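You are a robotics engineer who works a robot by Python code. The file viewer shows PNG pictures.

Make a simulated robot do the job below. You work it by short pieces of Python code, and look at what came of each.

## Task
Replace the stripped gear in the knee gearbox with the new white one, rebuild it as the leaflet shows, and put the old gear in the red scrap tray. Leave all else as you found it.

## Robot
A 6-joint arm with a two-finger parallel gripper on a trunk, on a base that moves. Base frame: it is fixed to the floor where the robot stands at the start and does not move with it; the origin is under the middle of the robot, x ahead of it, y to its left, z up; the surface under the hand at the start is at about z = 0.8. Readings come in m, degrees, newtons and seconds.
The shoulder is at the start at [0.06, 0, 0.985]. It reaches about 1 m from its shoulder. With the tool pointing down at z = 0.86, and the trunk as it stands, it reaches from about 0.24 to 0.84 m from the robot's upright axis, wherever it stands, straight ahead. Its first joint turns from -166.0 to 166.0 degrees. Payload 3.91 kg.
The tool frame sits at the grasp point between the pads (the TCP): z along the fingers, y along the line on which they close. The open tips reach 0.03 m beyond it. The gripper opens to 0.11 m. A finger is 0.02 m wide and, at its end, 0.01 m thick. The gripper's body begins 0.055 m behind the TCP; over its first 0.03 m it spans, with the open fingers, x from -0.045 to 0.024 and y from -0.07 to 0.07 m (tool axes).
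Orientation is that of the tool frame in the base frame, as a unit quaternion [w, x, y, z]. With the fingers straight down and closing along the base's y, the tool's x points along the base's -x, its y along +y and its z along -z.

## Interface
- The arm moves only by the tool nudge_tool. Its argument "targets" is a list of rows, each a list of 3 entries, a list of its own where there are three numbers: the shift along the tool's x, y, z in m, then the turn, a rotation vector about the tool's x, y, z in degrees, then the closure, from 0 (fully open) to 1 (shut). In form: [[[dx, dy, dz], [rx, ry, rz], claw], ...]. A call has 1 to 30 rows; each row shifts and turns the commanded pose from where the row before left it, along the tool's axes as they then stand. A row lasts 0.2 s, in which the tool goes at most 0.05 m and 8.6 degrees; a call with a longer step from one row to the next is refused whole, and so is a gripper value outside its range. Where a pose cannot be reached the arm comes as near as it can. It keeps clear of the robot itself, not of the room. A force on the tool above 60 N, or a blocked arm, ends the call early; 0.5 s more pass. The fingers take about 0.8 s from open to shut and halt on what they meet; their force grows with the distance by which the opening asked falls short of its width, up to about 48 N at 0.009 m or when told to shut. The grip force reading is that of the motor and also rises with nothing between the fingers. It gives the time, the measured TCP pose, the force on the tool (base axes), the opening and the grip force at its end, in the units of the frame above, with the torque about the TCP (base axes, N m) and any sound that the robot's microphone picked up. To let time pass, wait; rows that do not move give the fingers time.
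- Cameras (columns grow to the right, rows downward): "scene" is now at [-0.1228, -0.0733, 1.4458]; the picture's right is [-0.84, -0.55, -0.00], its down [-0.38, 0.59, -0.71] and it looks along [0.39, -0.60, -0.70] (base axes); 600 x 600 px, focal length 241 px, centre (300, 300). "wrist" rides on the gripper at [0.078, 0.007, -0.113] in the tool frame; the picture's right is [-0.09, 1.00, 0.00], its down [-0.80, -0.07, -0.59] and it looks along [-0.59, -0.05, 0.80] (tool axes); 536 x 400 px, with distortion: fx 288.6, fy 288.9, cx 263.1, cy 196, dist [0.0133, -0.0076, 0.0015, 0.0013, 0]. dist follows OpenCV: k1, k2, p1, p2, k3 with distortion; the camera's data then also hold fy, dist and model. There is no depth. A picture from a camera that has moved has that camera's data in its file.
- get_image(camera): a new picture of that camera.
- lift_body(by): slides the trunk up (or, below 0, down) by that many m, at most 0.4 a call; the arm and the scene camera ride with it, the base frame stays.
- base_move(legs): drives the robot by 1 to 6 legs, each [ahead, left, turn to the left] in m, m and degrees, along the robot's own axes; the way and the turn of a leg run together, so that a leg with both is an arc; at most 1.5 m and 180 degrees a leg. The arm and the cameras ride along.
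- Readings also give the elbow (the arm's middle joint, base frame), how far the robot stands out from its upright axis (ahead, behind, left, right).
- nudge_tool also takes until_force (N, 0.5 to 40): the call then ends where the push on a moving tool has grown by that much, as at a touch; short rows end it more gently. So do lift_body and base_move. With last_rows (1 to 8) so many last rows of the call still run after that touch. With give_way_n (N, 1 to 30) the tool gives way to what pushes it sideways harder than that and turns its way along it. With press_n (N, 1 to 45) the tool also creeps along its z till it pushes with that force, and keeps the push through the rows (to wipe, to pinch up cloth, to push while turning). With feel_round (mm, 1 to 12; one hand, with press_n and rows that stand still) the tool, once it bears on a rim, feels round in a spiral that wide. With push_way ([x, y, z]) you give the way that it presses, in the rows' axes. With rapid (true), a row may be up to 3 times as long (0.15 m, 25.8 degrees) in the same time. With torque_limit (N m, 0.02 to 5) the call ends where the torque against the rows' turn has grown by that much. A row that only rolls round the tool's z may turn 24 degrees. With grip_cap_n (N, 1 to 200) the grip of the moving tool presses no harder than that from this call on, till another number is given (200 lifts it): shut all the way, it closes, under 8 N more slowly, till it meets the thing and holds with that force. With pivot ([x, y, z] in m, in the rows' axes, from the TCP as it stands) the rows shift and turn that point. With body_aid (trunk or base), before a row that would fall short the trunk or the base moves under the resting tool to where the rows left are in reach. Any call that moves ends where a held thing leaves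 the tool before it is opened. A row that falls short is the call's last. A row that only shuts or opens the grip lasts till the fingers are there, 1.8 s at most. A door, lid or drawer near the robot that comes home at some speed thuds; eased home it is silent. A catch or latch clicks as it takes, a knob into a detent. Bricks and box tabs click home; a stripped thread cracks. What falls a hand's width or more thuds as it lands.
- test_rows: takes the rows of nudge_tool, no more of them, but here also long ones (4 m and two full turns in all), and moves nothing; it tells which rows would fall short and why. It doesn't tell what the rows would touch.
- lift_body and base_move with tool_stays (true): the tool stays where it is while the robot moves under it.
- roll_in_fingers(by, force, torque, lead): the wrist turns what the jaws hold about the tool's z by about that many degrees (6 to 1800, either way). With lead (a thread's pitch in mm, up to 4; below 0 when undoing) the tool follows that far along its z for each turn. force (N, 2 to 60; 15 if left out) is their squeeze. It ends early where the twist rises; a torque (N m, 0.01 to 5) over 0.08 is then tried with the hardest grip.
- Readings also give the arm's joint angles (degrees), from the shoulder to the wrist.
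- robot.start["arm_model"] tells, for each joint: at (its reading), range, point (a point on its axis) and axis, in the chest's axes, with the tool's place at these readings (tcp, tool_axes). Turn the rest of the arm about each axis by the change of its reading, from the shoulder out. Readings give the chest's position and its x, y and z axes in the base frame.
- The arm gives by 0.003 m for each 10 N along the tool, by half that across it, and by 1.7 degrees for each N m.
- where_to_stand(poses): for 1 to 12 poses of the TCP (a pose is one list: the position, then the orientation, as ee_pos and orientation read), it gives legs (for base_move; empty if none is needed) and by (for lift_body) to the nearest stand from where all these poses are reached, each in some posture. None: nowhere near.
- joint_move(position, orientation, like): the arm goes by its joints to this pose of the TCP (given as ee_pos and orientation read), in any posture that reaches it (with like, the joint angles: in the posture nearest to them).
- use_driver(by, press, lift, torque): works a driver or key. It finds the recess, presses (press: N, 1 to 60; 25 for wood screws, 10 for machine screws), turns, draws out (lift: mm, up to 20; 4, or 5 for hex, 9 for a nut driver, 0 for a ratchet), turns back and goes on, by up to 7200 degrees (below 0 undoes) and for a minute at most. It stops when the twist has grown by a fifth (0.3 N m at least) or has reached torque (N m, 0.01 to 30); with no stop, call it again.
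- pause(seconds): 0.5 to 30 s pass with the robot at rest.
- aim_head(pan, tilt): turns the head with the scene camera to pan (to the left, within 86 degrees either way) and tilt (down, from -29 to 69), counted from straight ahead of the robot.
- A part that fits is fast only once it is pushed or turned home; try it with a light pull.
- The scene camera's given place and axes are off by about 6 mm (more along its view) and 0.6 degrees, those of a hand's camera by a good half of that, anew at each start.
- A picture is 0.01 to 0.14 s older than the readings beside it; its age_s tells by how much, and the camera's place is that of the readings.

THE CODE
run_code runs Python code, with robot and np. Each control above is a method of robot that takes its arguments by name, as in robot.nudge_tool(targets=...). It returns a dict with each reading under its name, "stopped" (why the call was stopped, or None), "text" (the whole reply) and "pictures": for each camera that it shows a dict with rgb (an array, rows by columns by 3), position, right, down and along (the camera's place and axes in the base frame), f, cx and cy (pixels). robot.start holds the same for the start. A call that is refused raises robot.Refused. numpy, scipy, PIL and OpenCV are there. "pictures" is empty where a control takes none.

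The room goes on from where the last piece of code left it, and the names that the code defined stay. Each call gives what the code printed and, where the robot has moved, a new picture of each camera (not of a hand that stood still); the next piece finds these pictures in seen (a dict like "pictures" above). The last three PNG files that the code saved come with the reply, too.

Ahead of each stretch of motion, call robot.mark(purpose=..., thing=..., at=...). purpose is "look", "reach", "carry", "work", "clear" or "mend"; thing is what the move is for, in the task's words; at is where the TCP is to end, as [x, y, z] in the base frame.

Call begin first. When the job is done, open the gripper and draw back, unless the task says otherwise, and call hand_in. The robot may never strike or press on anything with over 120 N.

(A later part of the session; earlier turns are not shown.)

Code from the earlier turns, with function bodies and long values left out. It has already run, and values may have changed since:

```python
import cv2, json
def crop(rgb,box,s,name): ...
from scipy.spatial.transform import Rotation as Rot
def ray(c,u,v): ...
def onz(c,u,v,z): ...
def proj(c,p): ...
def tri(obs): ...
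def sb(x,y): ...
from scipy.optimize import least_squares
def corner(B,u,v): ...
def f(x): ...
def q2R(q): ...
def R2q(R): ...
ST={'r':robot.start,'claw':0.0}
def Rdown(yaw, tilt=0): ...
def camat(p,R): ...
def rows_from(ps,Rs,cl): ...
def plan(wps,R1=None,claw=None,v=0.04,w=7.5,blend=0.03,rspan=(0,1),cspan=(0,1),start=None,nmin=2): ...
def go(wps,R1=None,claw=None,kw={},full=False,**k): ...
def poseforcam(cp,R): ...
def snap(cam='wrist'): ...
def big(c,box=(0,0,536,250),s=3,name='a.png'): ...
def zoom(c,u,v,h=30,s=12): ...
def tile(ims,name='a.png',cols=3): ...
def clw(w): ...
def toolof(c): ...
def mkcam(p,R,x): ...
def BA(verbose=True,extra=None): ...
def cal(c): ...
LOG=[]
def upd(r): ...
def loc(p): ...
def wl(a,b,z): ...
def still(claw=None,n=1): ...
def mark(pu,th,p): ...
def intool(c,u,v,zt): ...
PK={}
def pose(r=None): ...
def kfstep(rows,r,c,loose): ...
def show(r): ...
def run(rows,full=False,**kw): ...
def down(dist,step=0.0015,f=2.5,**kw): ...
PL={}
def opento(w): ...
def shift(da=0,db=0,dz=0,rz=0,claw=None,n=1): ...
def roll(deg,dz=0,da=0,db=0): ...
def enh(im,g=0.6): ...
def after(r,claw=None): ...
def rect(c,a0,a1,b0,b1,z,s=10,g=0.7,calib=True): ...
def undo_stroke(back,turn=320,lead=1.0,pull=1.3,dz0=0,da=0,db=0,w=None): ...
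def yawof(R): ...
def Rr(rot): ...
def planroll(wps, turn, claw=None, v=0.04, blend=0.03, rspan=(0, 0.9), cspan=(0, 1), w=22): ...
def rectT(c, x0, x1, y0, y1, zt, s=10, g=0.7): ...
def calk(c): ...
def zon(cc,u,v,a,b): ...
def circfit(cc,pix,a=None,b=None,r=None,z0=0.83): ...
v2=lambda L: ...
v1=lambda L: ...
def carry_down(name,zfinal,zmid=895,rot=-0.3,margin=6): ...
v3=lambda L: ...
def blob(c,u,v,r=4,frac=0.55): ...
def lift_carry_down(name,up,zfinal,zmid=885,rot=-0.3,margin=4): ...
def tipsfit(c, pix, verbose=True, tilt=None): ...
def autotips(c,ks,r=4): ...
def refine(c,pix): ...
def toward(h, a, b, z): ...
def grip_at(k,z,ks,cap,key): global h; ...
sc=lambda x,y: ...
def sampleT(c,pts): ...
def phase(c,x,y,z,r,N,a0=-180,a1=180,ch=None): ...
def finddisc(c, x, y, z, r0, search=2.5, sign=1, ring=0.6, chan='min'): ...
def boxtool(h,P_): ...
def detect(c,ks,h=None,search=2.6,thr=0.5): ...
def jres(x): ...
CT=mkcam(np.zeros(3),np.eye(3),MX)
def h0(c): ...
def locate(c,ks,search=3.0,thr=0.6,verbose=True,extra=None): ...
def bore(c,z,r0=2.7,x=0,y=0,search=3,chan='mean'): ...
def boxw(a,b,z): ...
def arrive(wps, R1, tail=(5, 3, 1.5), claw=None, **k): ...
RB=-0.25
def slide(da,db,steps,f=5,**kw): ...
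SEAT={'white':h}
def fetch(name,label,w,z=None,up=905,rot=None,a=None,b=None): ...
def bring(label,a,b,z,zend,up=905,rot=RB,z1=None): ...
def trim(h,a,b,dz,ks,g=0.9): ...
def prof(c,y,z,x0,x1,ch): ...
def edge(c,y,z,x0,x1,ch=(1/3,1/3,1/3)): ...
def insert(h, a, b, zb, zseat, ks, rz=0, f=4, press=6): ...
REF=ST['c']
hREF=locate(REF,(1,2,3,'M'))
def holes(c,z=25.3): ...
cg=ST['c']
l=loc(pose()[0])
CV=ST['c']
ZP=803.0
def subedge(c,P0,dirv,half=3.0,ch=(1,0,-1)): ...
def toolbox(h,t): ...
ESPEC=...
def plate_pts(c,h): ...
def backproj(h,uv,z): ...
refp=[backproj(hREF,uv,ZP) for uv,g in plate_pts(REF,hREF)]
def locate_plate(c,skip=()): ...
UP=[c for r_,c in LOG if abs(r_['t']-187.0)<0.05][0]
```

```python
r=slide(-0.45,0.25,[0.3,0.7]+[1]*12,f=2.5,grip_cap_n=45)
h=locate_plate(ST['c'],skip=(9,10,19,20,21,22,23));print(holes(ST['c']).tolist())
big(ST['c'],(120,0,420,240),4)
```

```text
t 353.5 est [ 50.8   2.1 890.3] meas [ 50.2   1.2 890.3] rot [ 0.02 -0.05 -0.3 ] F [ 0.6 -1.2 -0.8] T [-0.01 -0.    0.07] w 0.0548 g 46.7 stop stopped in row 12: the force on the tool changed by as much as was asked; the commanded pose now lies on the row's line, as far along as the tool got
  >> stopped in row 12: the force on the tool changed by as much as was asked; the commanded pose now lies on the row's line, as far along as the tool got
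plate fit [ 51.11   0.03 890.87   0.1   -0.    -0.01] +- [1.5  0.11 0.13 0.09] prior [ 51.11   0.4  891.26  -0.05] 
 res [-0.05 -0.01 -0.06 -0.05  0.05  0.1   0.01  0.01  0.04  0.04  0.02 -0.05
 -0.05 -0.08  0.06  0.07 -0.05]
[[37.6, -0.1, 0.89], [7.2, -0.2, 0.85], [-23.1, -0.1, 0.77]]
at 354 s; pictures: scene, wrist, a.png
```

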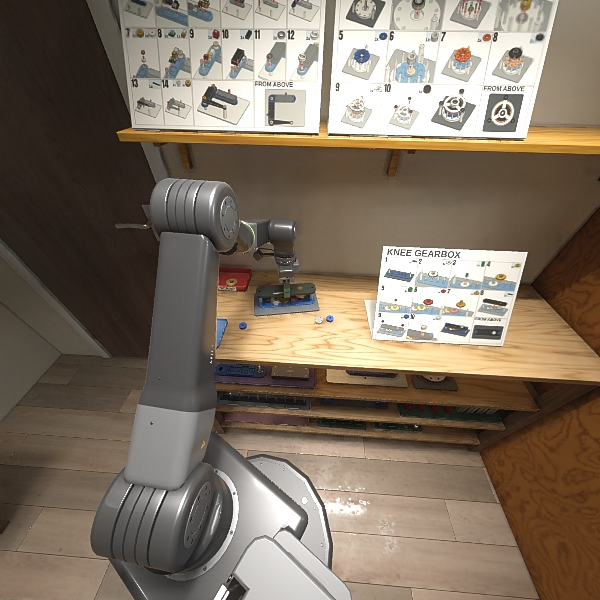

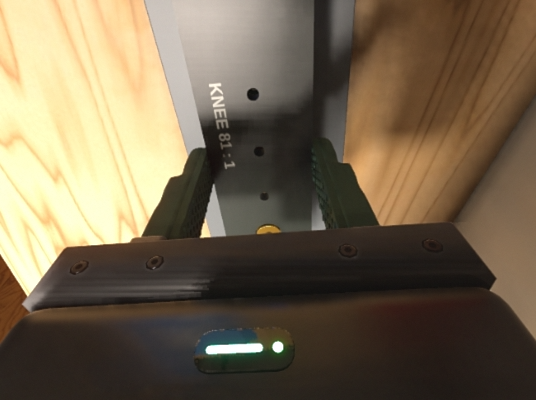

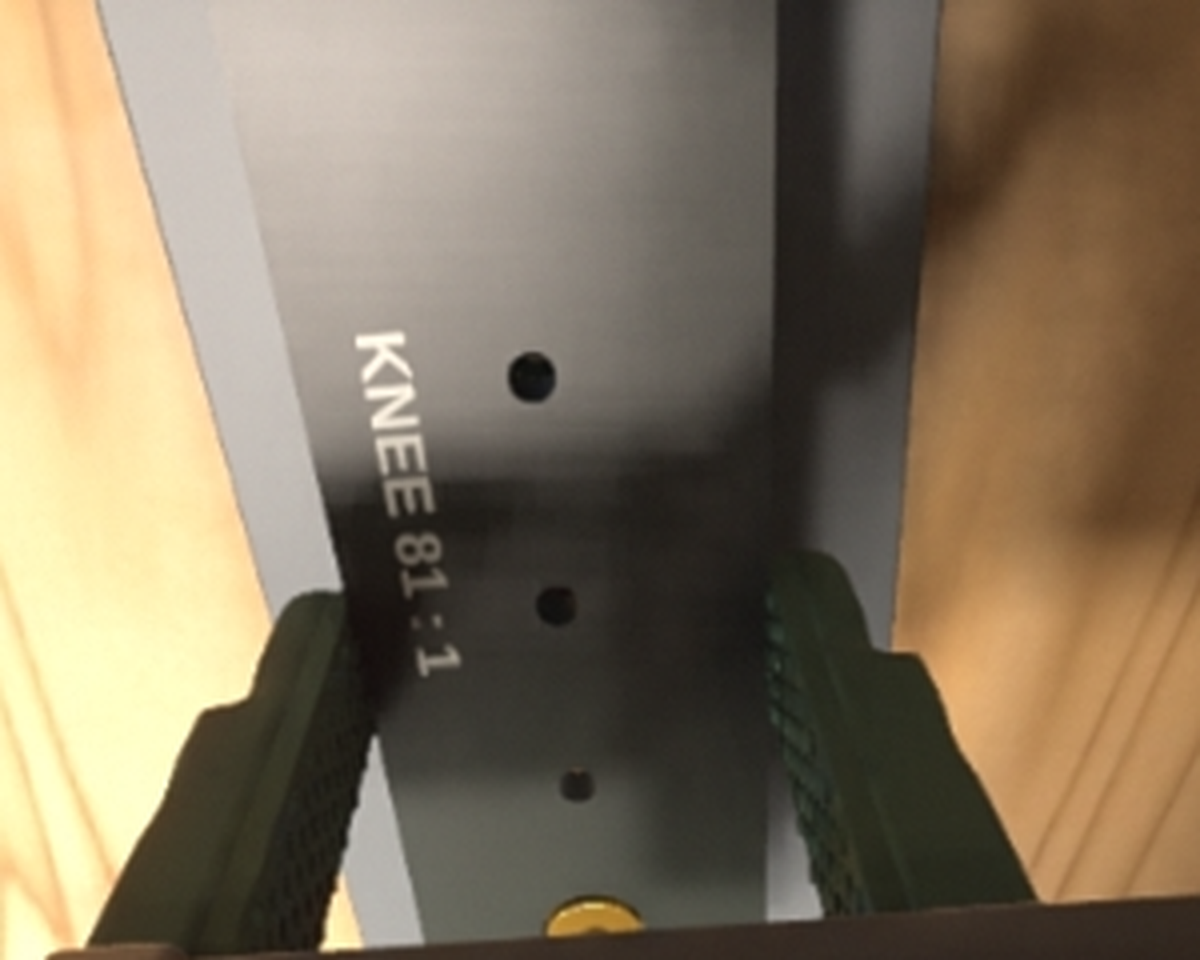

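```python
r=slide(0,0,[0.7]*3+[1]*13,f=4.5)
h=locate_plate(ST['c'],skip=(9,10,19,20,21,22,23));print(holes(ST['c']).tolist())
big(ST['c'],(120,0,420,240),4)
```

```text
t 357.0 est [ 50.8   2.3 878.6] meas [ 50.8   2.7 878.6] rot [ 0.07 -0.09 -0.28] F [-0.4 -0.6 -0.8] T [-0.01  0.06  0.01] w 0.0548 g 47.5 stop stopped in row 15: the force on the tool changed by as much as was asked; the commanded pose now lies on the row's line, as far along as the tool got
  >> stopped in row 15: the force on the tool changed by as much as was asked; the commanded pose now lies on the row's line, as far along as the tool got
plate fit [ 51.14  -0.2  879.16   0.13  -0.    -0.01] +- [1.5  0.1  0.13 0.09] prior [ 51.14   0.63 879.63  -0.03] 
 res [-0.14 -0.07 -0.01 -0.06  0.1   0.13  0.06  0.03  0.    0.05  0.09  0.
 -0.14 -0.03  0.   -0.03  0.  ]
[[38.0, -0.2, 0.54], [9.4, -1.1, 0.37], [-20.1, 0.3, 0.47]]
at 357 s; pictures: scene, wrist, a.png
```

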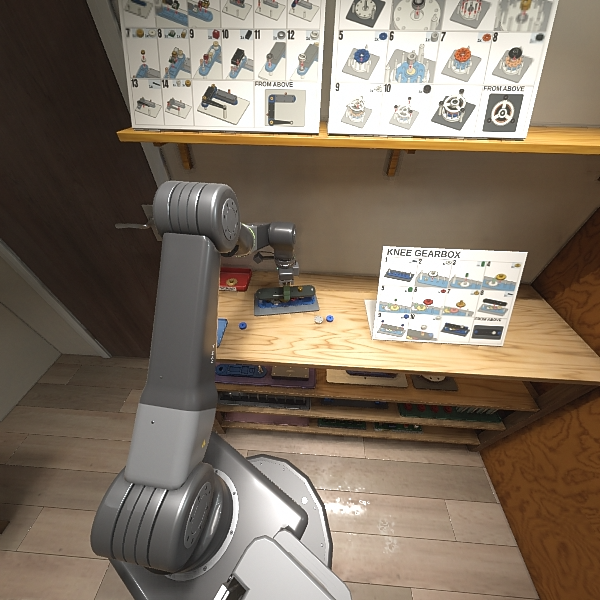

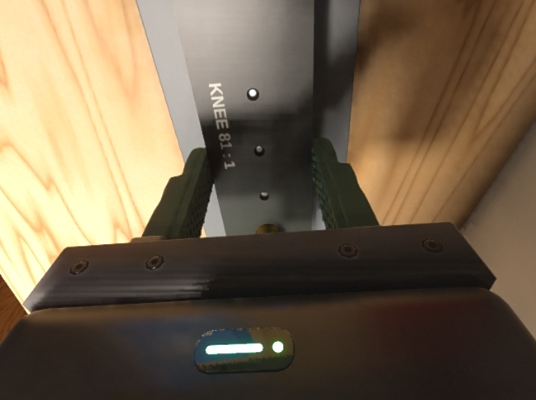

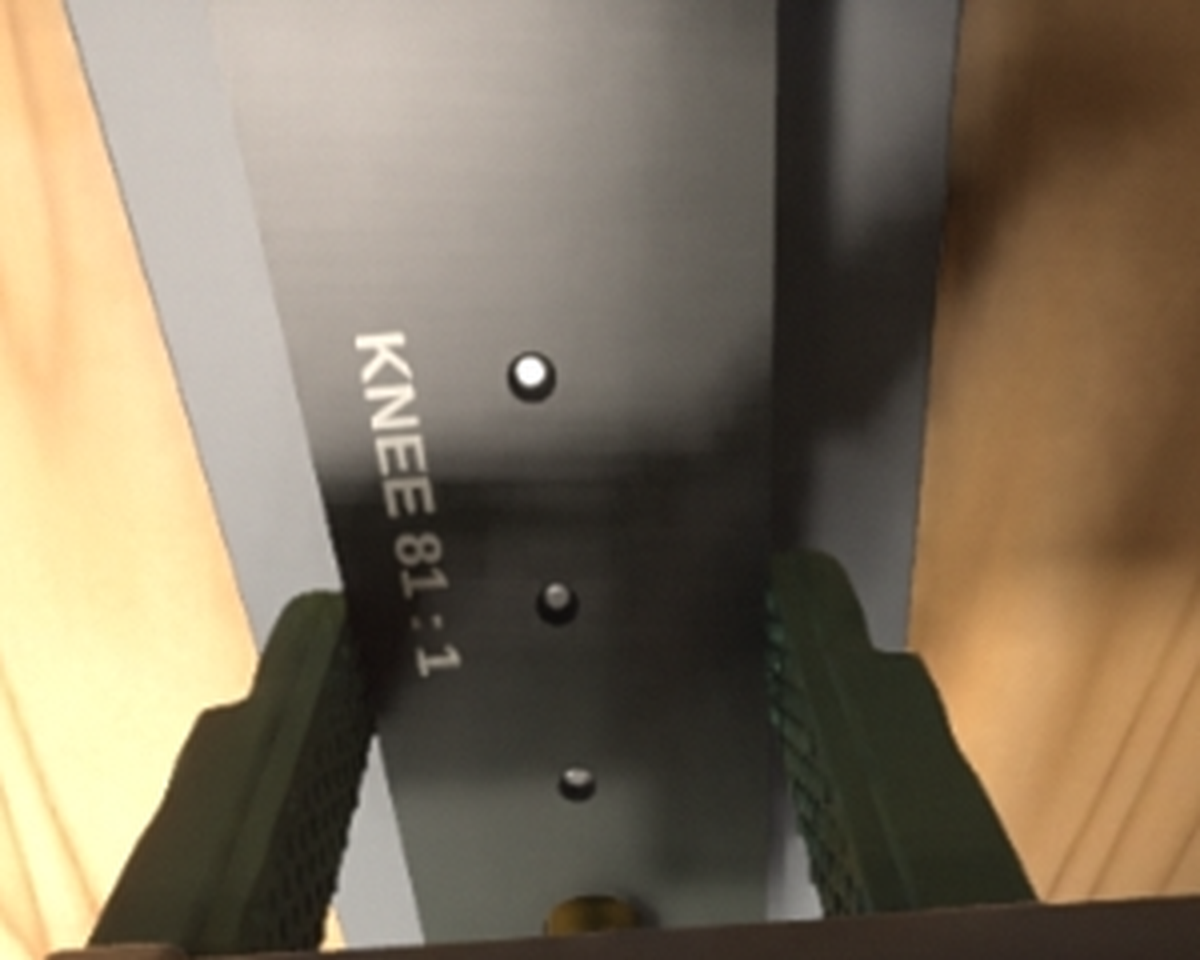

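```python
SEAT['cover']=h
mark('clear','gearbox cover',boxw(51,0,910))
r=run(opento(0.066),grip_cap_n=22);CO=ST['c']
a,b=209.6,107.6;l=loc(pose()[0]);mark('reach','blue thumb nut for the motor end',wl(a,b,831.7))
r=run(arrive([wl(l[0],l[1],918),wl(a,b,900),wl(a,b,831.7)],Rr(-122),claw=clw(0.038),blend=0.035,v=0.036,w=8.4,rspan=(0.1,0.92),cspan=(0.2,0.7)))
c=ST['c']
def nutc(c,z,x=0,y=0):
    A=[finddisc(c,x,y,z,3.1,3.5,sign=s_,ring=1.0,chan=ch) for s_ in (-1,1) for ch in ('max','min')];return np.round(max(A,key=lambda t:t[2]),2)
print(nutc(c,19.2),nutc(PL['nutL'][1],21.3),nutc(PL['nutR'][1],18.7))
tile([rectT(CO,-60,60,-45,45,24,s=6),rectT(c,-22,22,-22,22,19.2,s=12)],cols=2)
```

```text
t 357.8 est [ 50.9   2.1 878.8] meas [ 51.4   1.4 879. ] rot [ 0.09 -0.1  -0.27] F [-0.4  0.3  0. ] T [ 0.01 -0.02 -0.02] w 0.066 g 0.1 stop None
  >> mean force: [-0.5, -0.7, 0.11]
t 362.5 est [210.1 107.6 832.1] meas [210.7 107.7 832.5] rot [   0.05   -0.02 -121.9 ] F [-0.3  0.4 -0.5] T [ 0.02 -0.02  0.01] w 0.0377 g 0.1 stop None
[ 0.8  -1.    0.81] [-0.8   0.3   0.69] [-0.4   0.    0.74]
at 362 s; pictures: scene, wrist, a.png
```

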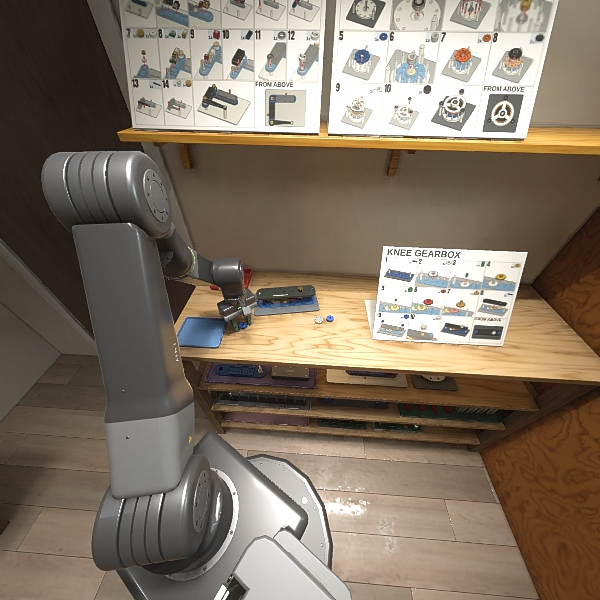

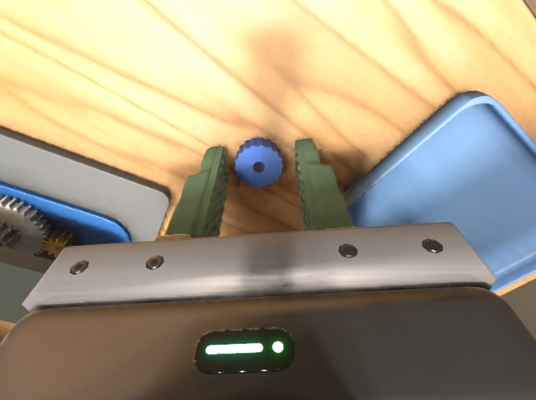

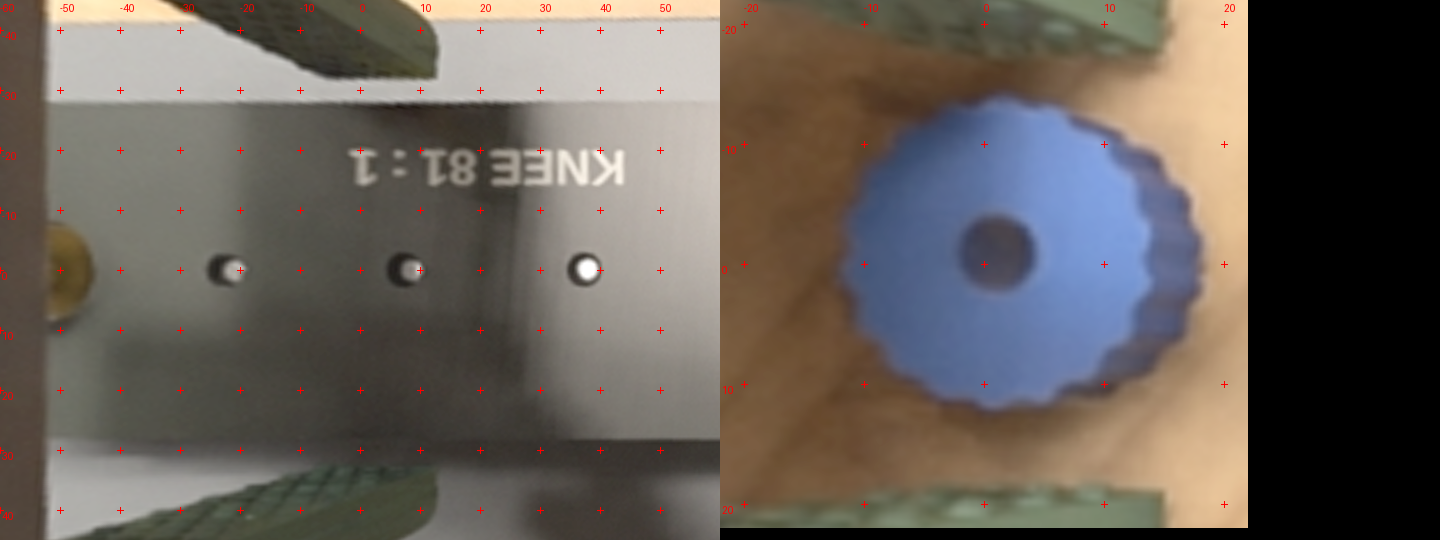

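```python
r=run([[[0.0011,-0.0009,0],[0,0,0],ST['claw']]]+still(1.0),grip_cap_n=22);cg=ST['c'];print(nutc(cg,18.5))
l=loc(pose()[0]);mark('carry','blue thumb nut for the motor end',boxw(146.6,0,892))
r=run(arrive([wl(l[0],l[1],893),boxw(146.6,0.3,920),boxw(146.6,0.3,899)],Rr(-243),blend=0.03,v=0.036,w=8.4,rspan=(0.05,0.95),tail=(4,2.5,1.2,0.5)))
c=ST['c'];print(r['joint angles'],nutc(c,18.5))
h=locate(c,(1,2,3),thr=0.5)
big(c,(180,0,536,240),4)
```

```text
t 364.3 est [208.4 108.3 832. ] meas [207.7 108.7 831.9] rot [   0.09   -0.06 -121.93] F [ 0.5 -0.7  1.1] T [ 0.03 -0.03  0.  ] w 0.0246 g 18.5 stop None
[-0.6   0.    0.74]
t 368.8 est [146.2   2.2 897.9] meas [146.2   2.6 897.8] rot [  0.07  -0.   117.07] F [-0.1  0.3 -0.2] T [-0.03  0.01  0.  ] w 0.0243 g 18.4 stop None
[55.9, 49.5, 0.0, 65.5, 0.2, 65.0, -159.0] [0.2  0.1  0.63]
box [146.44  -0.64 897.82 117.44] +- [0.11 0.21 0.3 ] prior [146.6   0.5 898.9] {1: 0.83, 2: 0.81, 3: 0.86} res 0.24
at 369 s; pictures: scene, wrist, a.png
```

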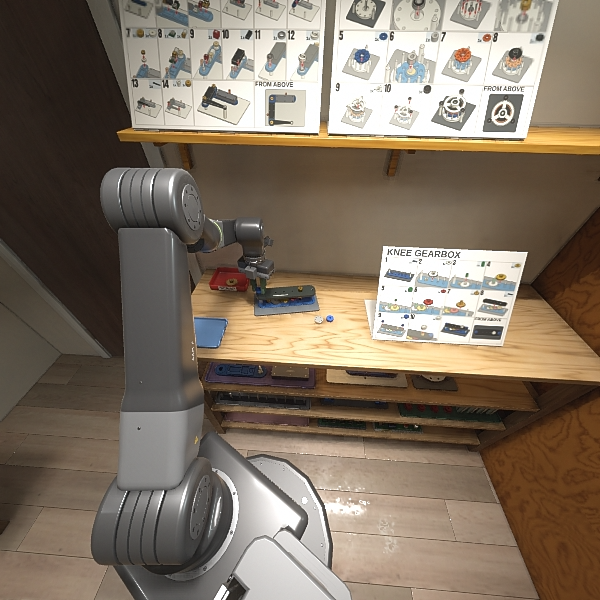

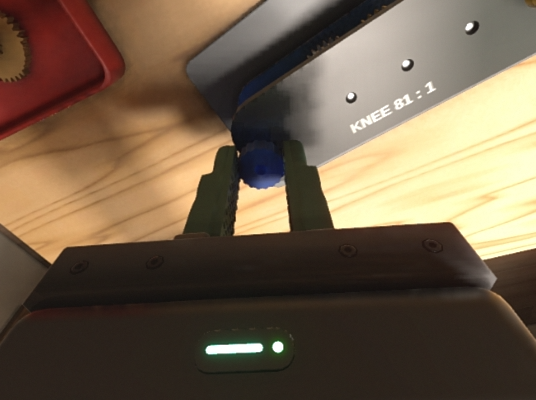

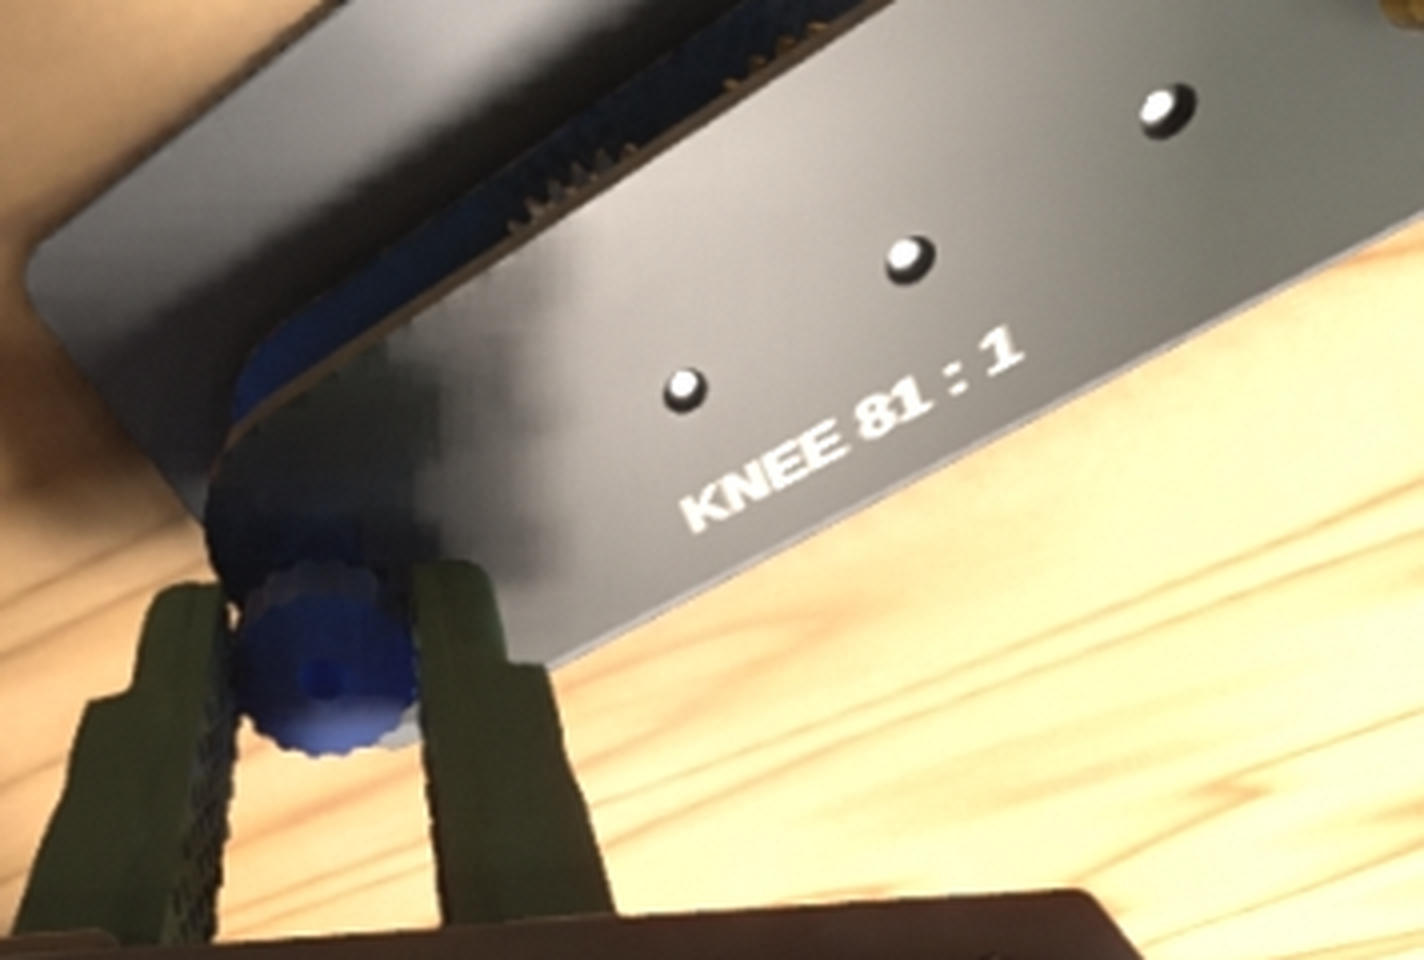

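```python
refs=[c_ for r_,c_ in LOG if 135<r_['t']<174 and r_['width']<0.026 and abs(yawof(c_['kf'][1])-116)<2]
H=[]
for x in refs:
    hh=locate(x,(1,2,3),thr=0.5);H.append(hh)
print(np.round(np.mean(H,0),2))
tile([rectT(x,-18,18,-18,18,z,s=14,g=0.45) for x,z in ((PK['nutL2'][1],20),(cg,18.5),(c,18.5))])
```

```text
box [146.69   0.23 889.48 116.  ] +- [0.11 0.21 0.29] prior [146.5   0.5 890.4] {1: 0.82, 2: 0.82, 3: 0.8} res 0.39
box [146.74   0.22 891.17 115.81] +- [0.11 0.21 0.29] prior [146.7   0.7 891.9] {1: 0.82, 2: 0.82, 3: 0.8} res 0.49
box [146.99   0.9  891.83 116.04] +- [0.11 0.21 0.29] prior [146.7   0.8 892.9] {1: 0.81, 2: 0.84, 3: 0.81} res 0.31
box [146.17  -0.93 894.28 116.11] +- [0.11 0.21 0.3 ] prior [147.    0.7 895.5] {1: 0.81, 2: 0.83, 3: 0.81} res 0.2
box [145.81   0.27 896.86 116.06] +- [0.11 0.21 0.3 ] prior [147.    0.7 896.8] {1: 0.81, 2: 0.82, 3: 0.81} res 0.11
[146.48   0.14 892.72 116.01   0.03  -0.01]
at 369 s; pictures: a.png
```

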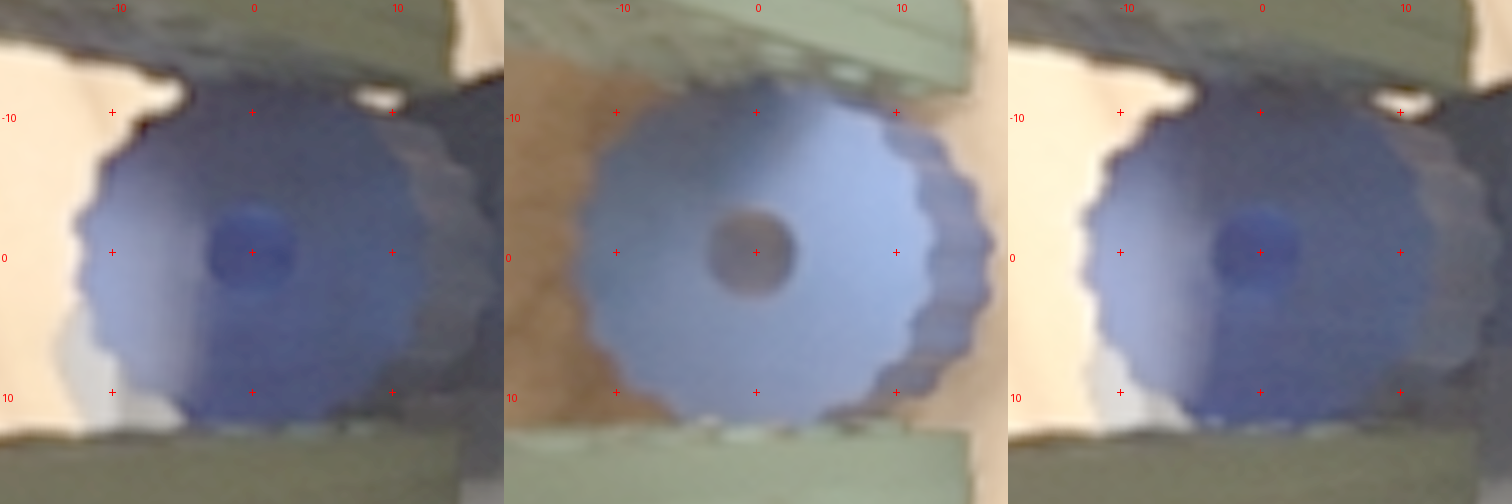

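```python
mark('work','blue thumb nut at the motor end',boxw(146.5,0,888.5))
r=slide(-0.1,0.4,[0.5]+[1]*11,f=3)
h=locate(ST['c'],(1,2,3),thr=0.5)
```

```text
t 370.7 est [146.2   2.6 893.5] meas [146.4   2.5 893.5] rot [  0.11   0.   117.13] F [-0.3  0.5 -1.4] T [-0.02  0.03  0.  ] w 0.0243 g 18.9 stop stopped in row 7: the force on the tool changed by as much as was asked; the commanded pose now lies on the row's line, as far along as the tool got
  >> stopped in row 7: the force on the tool changed by as much as was asked; the commanded pose now lies on the row's line, as far along as the tool got
box [146.25  -0.26 893.08 117.47] +- [0.11 0.21 0.29] prior [146.6   0.9 894.5] {1: 0.82, 2: 0.82, 3: 0.85} res 0.21
at 371 s; pictures: scene, wrist
```

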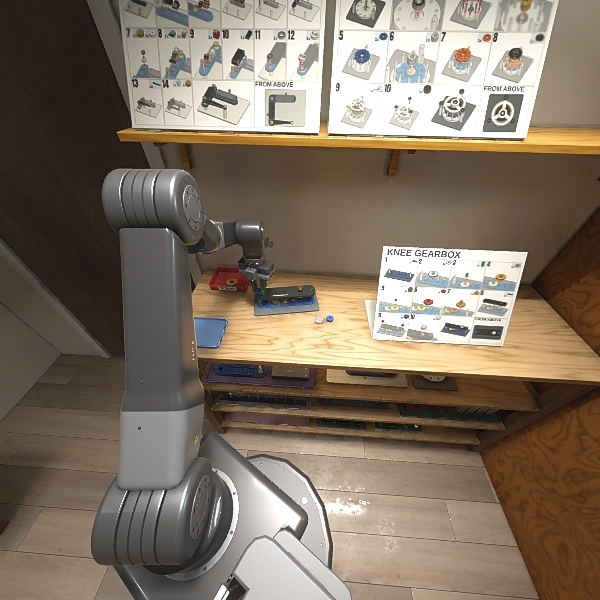

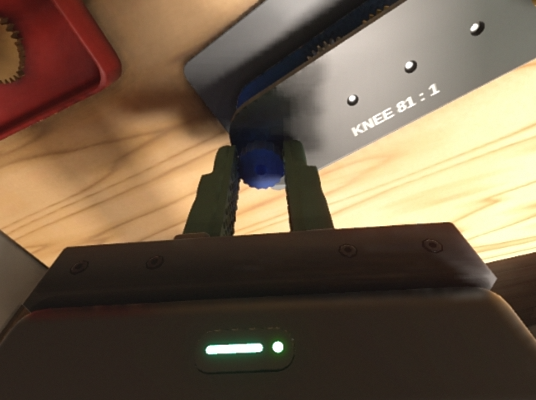

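```python
r=run(roll(320)+still(n=2),press_n=4,torque_limit=0.2,full=False)
print(r['joint angles']);h=locate(ST['c'],(1,2,3),thr=0.5)
```

```text
t 374.5 est [146.5   2.3 892.7] meas [147.    1.7 892.7] rot [ 0.06  0.13 77.18] F [4.2 0.3 3.9] T [-0.04 -0.    0.01] w 0.0243 g 18.8 stop None
  >> mean force: [1.75, 1.95, 3.76]
[55.9, 49.9, 0.0, 65.9, 0.3, 64.0, 160.8]
box [146.69  -0.45 891.64  77.53] +- [0.24 0.27 0.37] prior [146.9   0.6 893.7] {1: 0.84, 2: 0.78, 3: 0.61} res 0.41
at 375 s; pictures: scene, wrist
```

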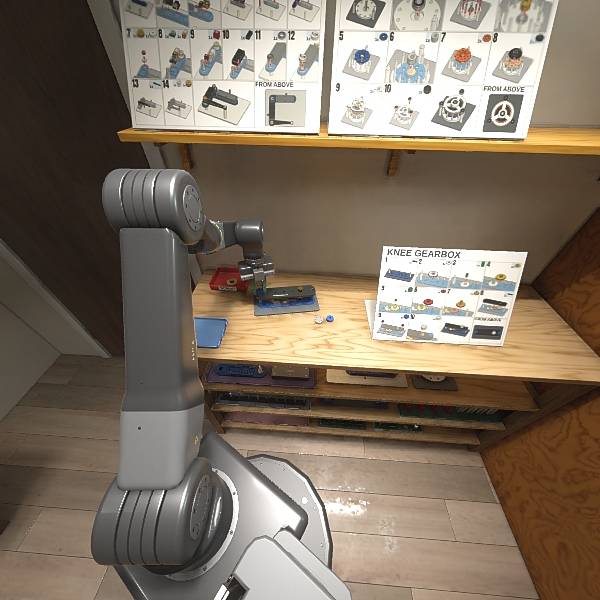

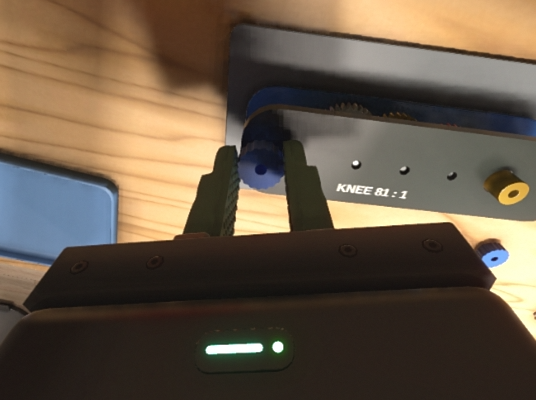

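```python
r=run(shift(0.25,0,2.4,n=2)+still(n=3))
```

```text
(off by [ 0.5 -0.3 -2.3] )
t 375.6 est [147.    1.9 892.9] meas [147.    1.7 892.8] rot [ 0.03  0.21 77.2 ] F [ 1.8 -2.6 -2.6] T [-0.03  0.04  0.01] w 0.0243 g 18.7 stop None
  >> mean force: [3.74, -0.73, -2.95]
at 376 s; pictures: scene, wrist
```

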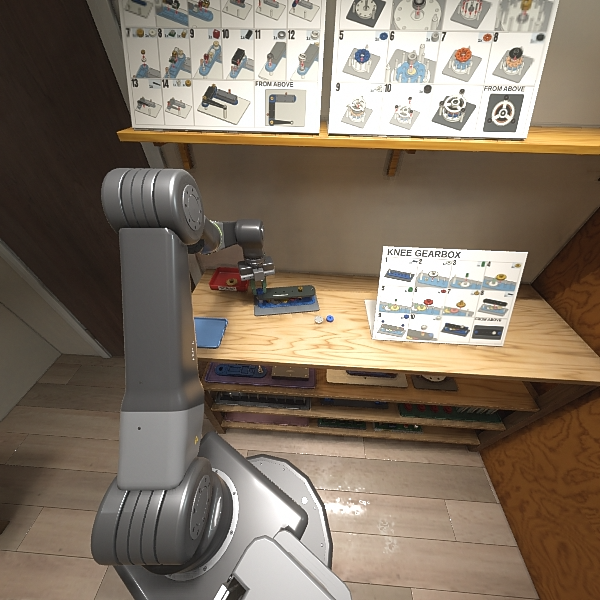

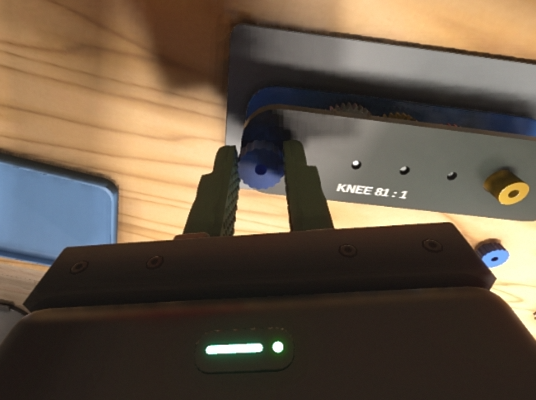

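```python
def roll2(deg,step,dz=0):
    n=int(np.ceil(abs(deg)/step));return shift(0,0,dz,rz=deg,n=n)
def do_stroke(step=23.5,dz0=0,da=0,db=0,turn=320,tl=0.2,cap=20):
    run(opento(0.033))
    run(roll(-turn,dz=dz0,da=da,db=db)+still(1.0),grip_cap_n=cap)
    return run(roll2(turn,step,dz=-1.0*turn/360)+still(n=2),torque_limit=tl)
for k in range(2,5):
    r=do_stroke(dz0=-0.9 if k==2 else 0,da=0.3 if k==2 else 0,db=-0.4 if k==2 else 0)
    locate(ST['c'],(1,2,3),thr=0.5)
    if r['stopped'] or np.linalg.norm(r['mean force'])>7: break
print(k)
```

```text
t 377.2 est [146.6   2.1 892.7] meas [146.    2.2 892.6] rot [ 0.05  0.22 77.25] F [-0.3 -0.1  0.5] T [ 0.03  0.02 -0.02] w 0.0355 g 0.2 stop None
  >> mean force: [-0.06, 0.13, -0.09]
t 381.7 est [146.8   1.9 892. ] meas [146.4   2.3 892.3] rot [  0.1    0.2  117.25] F [-0.7 -3.1 -0.2] T [-0.08  0.    0.01] w 0.0248 g 16.7 stop None
t 385.0 est [146.7   1.7 891.1] meas [146.6   1.4 891.2] rot [ 0.04  0.24 77.27] F [1.  0.2 2.3] T [-0.06  0.    0.  ] w 0.0248 g 16.2 stop None
  >> mean force: [0.24, 0.41, 2.52]
box [146.84  -0.5  890.69  77.58] +- [0.24 0.27 0.37] prior [147.1   0.1 892.1] {1: 0.84, 2: 0.76, 3: 0.64} res 0.29
t 386.1 est [146.7   1.8 890.9] meas [146.5   2.2 890.3] rot [ 0.08  0.24 77.2 ] F [ 0.4 -0.5  0.2] T [-0.02  0.01 -0.02] w 0.035 g 0.1 stop None
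  >> mean force: [0.2, 0.25, 0.79]
t 390.2 est [146.5   2.1 890.9] meas [145.9   3.  890.7] rot [  0.19   0.17 117.14] F [-0.4 -0.  -0.1] T [ 0.02 -0.02  0.03] w 0.0252 g 16.9 stop None
t 393.5 est [146.6   2.  889.8] meas [147.    1.8 889. ] rot [ 0.14  0.18 77.16] F [3.9 2.3 0.6] T [ 0.   -0.01  0.01] w 0.025 g 18.9 stop None
  >> mean force: [1.1, 4.37, 1.1]
box [146.69   0.13 889.01  77.49] +- [0.24 0.27 0.37] prior [147.    0.3 890.8] {1: 0.85, 2: 0.78, 3: 0.64} res 0.32
t 394.7 est [146.8   2.1 889.7] meas [147.4   2.3 889.6] rot [ 0.16  0.16 77.22] F [ 0.   0.  -0.7] T [ 0.02  0.04 -0.02] w 0.0331 g 0.0 stop None
  >> mean force: [0.34, 0.63, -0.05]
t 399.0 est [146.8   2.  889.6] meas [147.2   1.9 889.2] rot [  0.18   0.09 117.17] F [ 0.5  1.5 -0.7] T [-0.04  0.02 -0.03] w 0.0245 g 16.4 stop None
t 402.3 est [146.8   2.2 888.8] meas [146.4   2.8 888.9] rot [ 0.1   0.16 77.18] F [0.5 0.3 2.2] T [-0.03 -0.02  0.03] w 0.0245 g 16.0 stop None
  >> mean force: [1.02, 0.32, 1.84]
box [146.77  -0.41 888.32  77.43] +- [0.24 0.27 0.37] prior [147.1   0.5 889.8] {1: 0.84, 2: 0.78, 3: 0.67} res 0.25
4
at 402 s; pictures: scene, wrist
```

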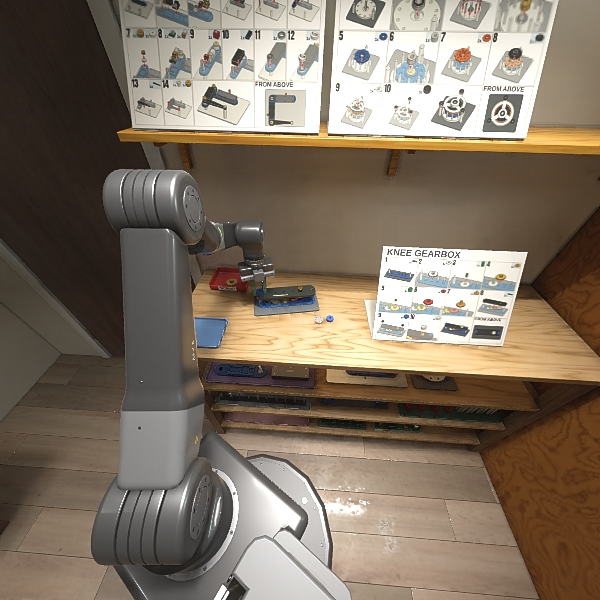

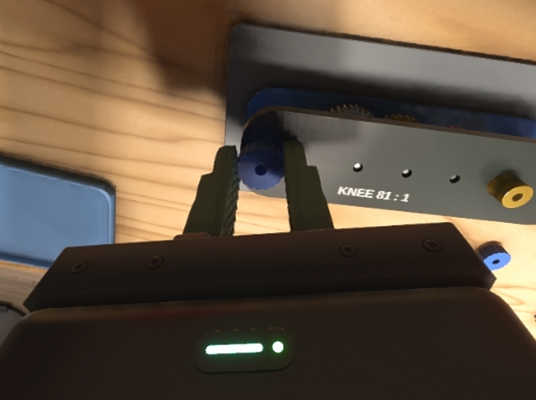

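```python
r=do_stroke(step=11.5,dz0=0.0)
print(r['joint angles']);locate(ST['c'],(1,2,3),thr=0.5)
tile([enh(zoom(ST['c'],260,150,50,7),0.5)])
```

```text
t 403.1 est [146.7   2.2 888.6] meas [146.6   2.4 888. ] rot [ 0.08  0.18 77.18] F [0.8 0.6 0.4] T [0.02 0.02 0.01] w 0.0326 g 0.0 stop None
  >> mean force: [0.04, 0.1, 1.08]
t 407.4 est [146.6   2.3 888.3] meas [146.    2.6 887.1] rot [  0.14   0.1  117.17] F [-0.1 -2.8 -0.4] T [-0.03 -0.07  0.06] w 0.0249 g 16.4 stop None
t 412.0 est [146.3   2.3 887. ] meas [145.7   2.3 887. ] rot [  0.1    0.13 -43.42] F [ 0.8  1.  -0.1] T [ 0.09 -0.01 -0.12] w 0.0245 g 17.5 stop stopped in row 19: the torque grew by the amount asked; the commanded pose is now the measured one
  >> stopped in row 19: the torque grew by the amount asked; the commanded pose is now the measured one
[55.9, 50.3, 0.0, 66.0, 0.0, 63.7, 38.0]
box [146.7    0.62 887.94 -43.17] +- [1.5 1.5 0.6] prior [146.7   0.6 887.9] {} res None
at 412 s; pictures: scene, wrist, a.png
```

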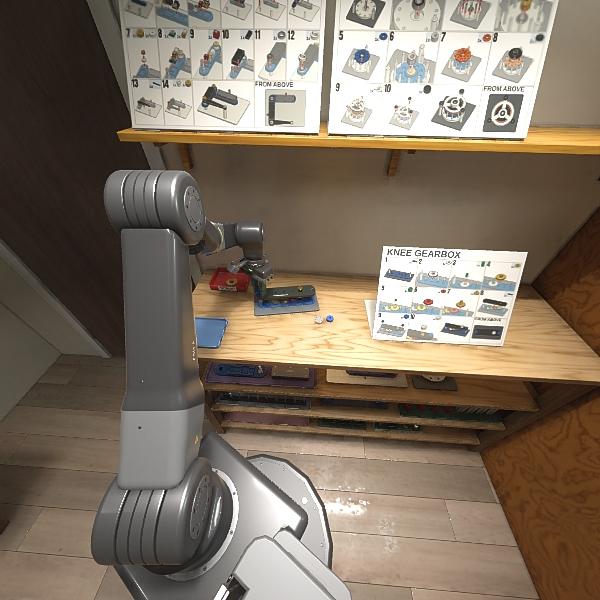

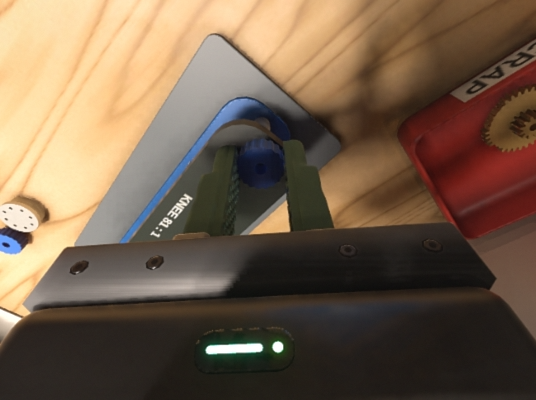

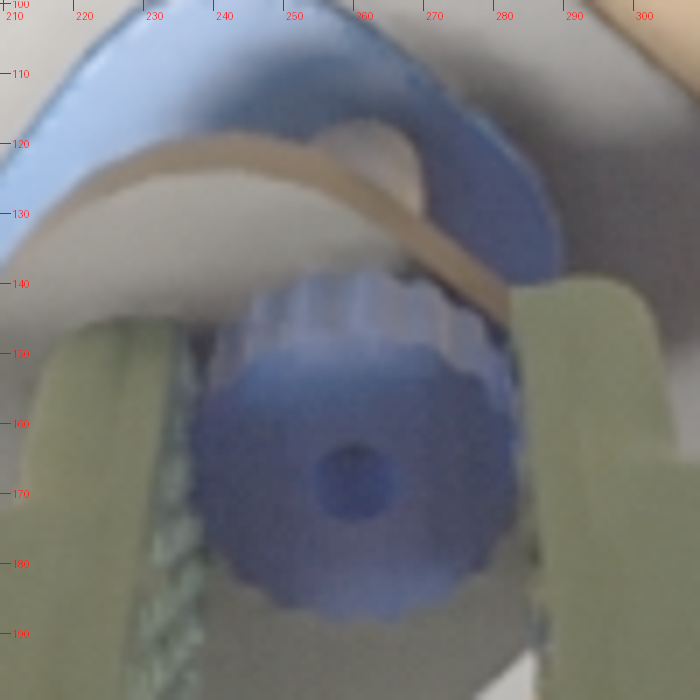

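```python
r=run(roll2(24,2)+still(n=2),torque_limit=0.18,grip_cap_n=26)
tile([enh(zoom(ST['c'],260,150,50,7),0.5)])
```

```text
t 412.8 est [146.4   2.1 887.4] meas [146.4   1.7 887.4] rot [  0.18   0.22 -44.62] F [0.7 1.4 0.1] T [-0.03 -0.02 -0.2 ] w 0.0245 g 23.8 stop stopped in row 3: the torque grew by the amount asked; the commanded pose is now the measured one
  >> stopped in row 3: the torque grew by the amount asked; the commanded pose is now the measured one
at 413 s; pictures: scene, wrist, a.png
```

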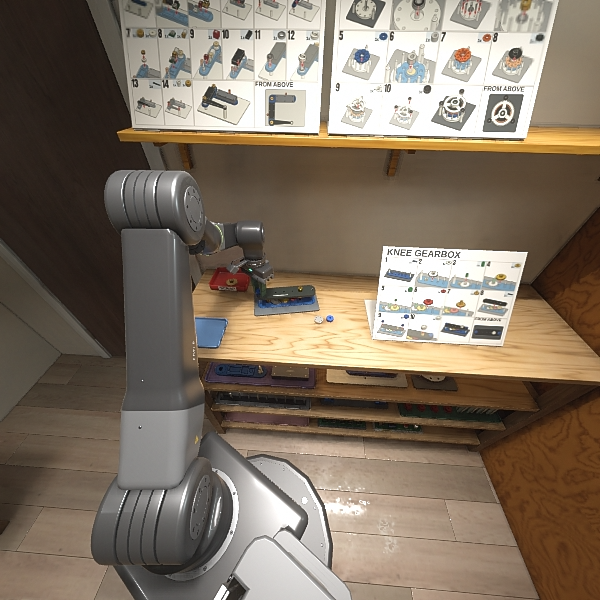

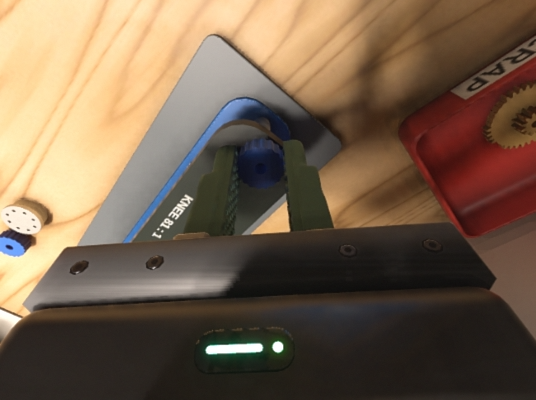

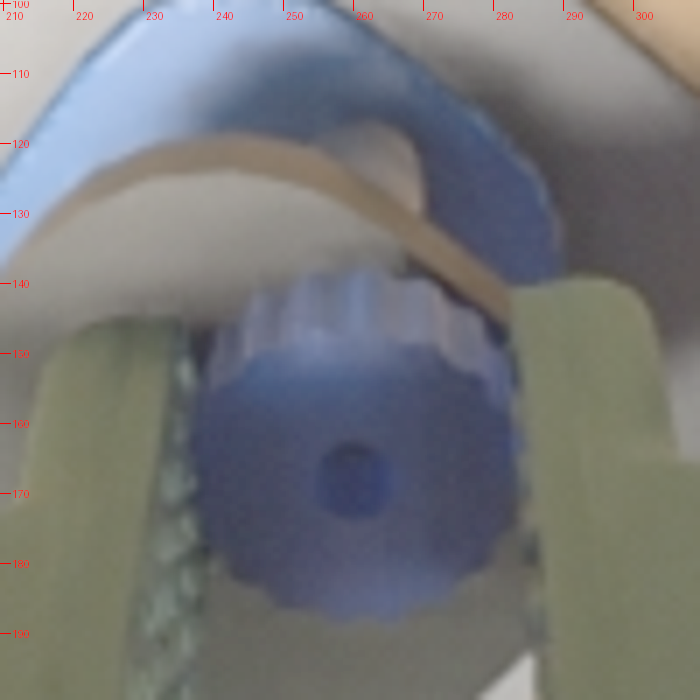

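```python
def snug(target=0.3,step=2.5,nmax=10):
    for i in range(nmax):
        r=run(roll2(step,step)+still(n=1))
        if r['wrist_torque'][2]>=target: break
    return r
r=snug()
```

```text
t 413.2 est [146.2   2.2 887.2] meas [145.9   2.4 887. ] rot [  0.19   0.13 -43.51] F [ 0.4 -0.2  0.7] T [0.01 0.06 0.27] w 0.0245 g 23.8 stop None
t 413.7 est [146.1   2.2 887.1] meas [145.8   2.4 887. ] rot [  0.22   0.2  -40.94] F [-0.6  0.7 -0.6] T [-0.01 -0.03  0.27] w 0.0245 g 23.4 stop None
t 414.5 est [146.    2.2 887. ] meas [145.5   2.2 886.5] rot [  0.19   0.14 -38.33] F [-2.8  1.  -0.2] T [-0.13 -0.01  0.14] w 0.0247 g 24.0 stop None
t 414.9 est [146.    2.3 887. ] meas [145.9   2.5 887. ] rot [  0.17   0.1  -35.94] F [-0.8  1.2 -0.6] T [-0.01  0.03  0.34] w 0.0247 g 23.2 stop None
at 415 s; pictures: scene, wrist
```

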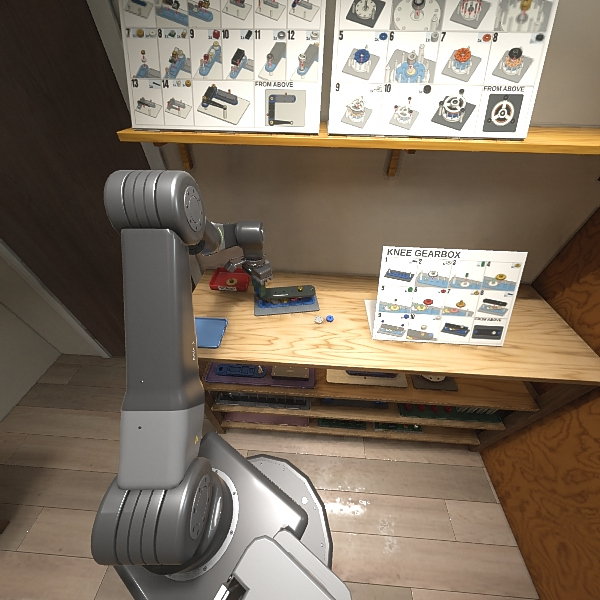

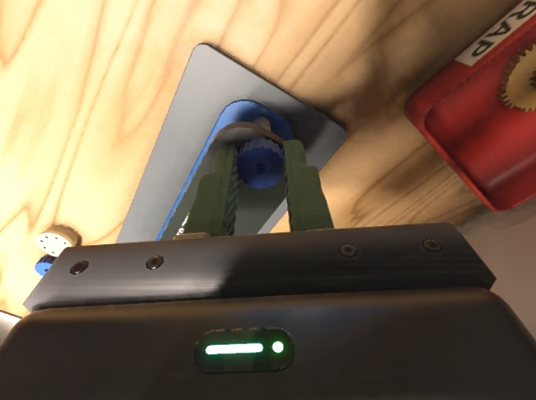

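```python
for N in (18,20,22,24): print(N,phase(cg,-0.5,0,18.5,12.4,N,100,260,(-1,0,1)))
for r_,c_ in LOG[-6:]:
    print(r_['t'],round(yawof(c_['kf'][1]),1),r_['wrist_torque'][2],phase(c_,0,0,19,12.5,20,125,235,(-1,0,1)),phase(c_,0,0,24,12.7,20,-45,45))
tile([rectT(c_,-16,20,-16,16,19,s=14,g=0.5) for r_,c_ in LOG[-6:]])
```

```text
18 (np.float64(-7.55), np.float64(3.8))
20 (np.float64(-7.12), np.float64(2.1))
22 (np.float64(-4.11), np.float64(0.3))
24 (np.float64(-1.38), np.float64(0.4))
412.0 -43.4 -0.12 (np.float64(-7.21), np.float64(1.5)) (np.float64(5.76), np.float64(2.6))
412.8 -44.6 -0.2 (np.float64(-7.55), np.float64(2.1)) (np.float64(5.35), np.float64(2.8))
413.2 -43.5 0.27 (np.float64(-7.24), np.float64(1.8)) (np.float64(5.41), np.float64(1.8))
413.7 -40.9 0.27 (np.float64(-7.7), np.float64(2.2)) (np.float64(4.53), np.float64(1.9))
414.5 -38.3 0.14 (np.float64(-8.87), np.float64(2.5)) (np.float64(3.1), np.float64(0.8))
414.9 -35.9 0.34 (np.float64(8.58), np.float64(2.3)) (np.float64(2.63), np.float64(0.5))
at 415 s; pictures: a.png
```

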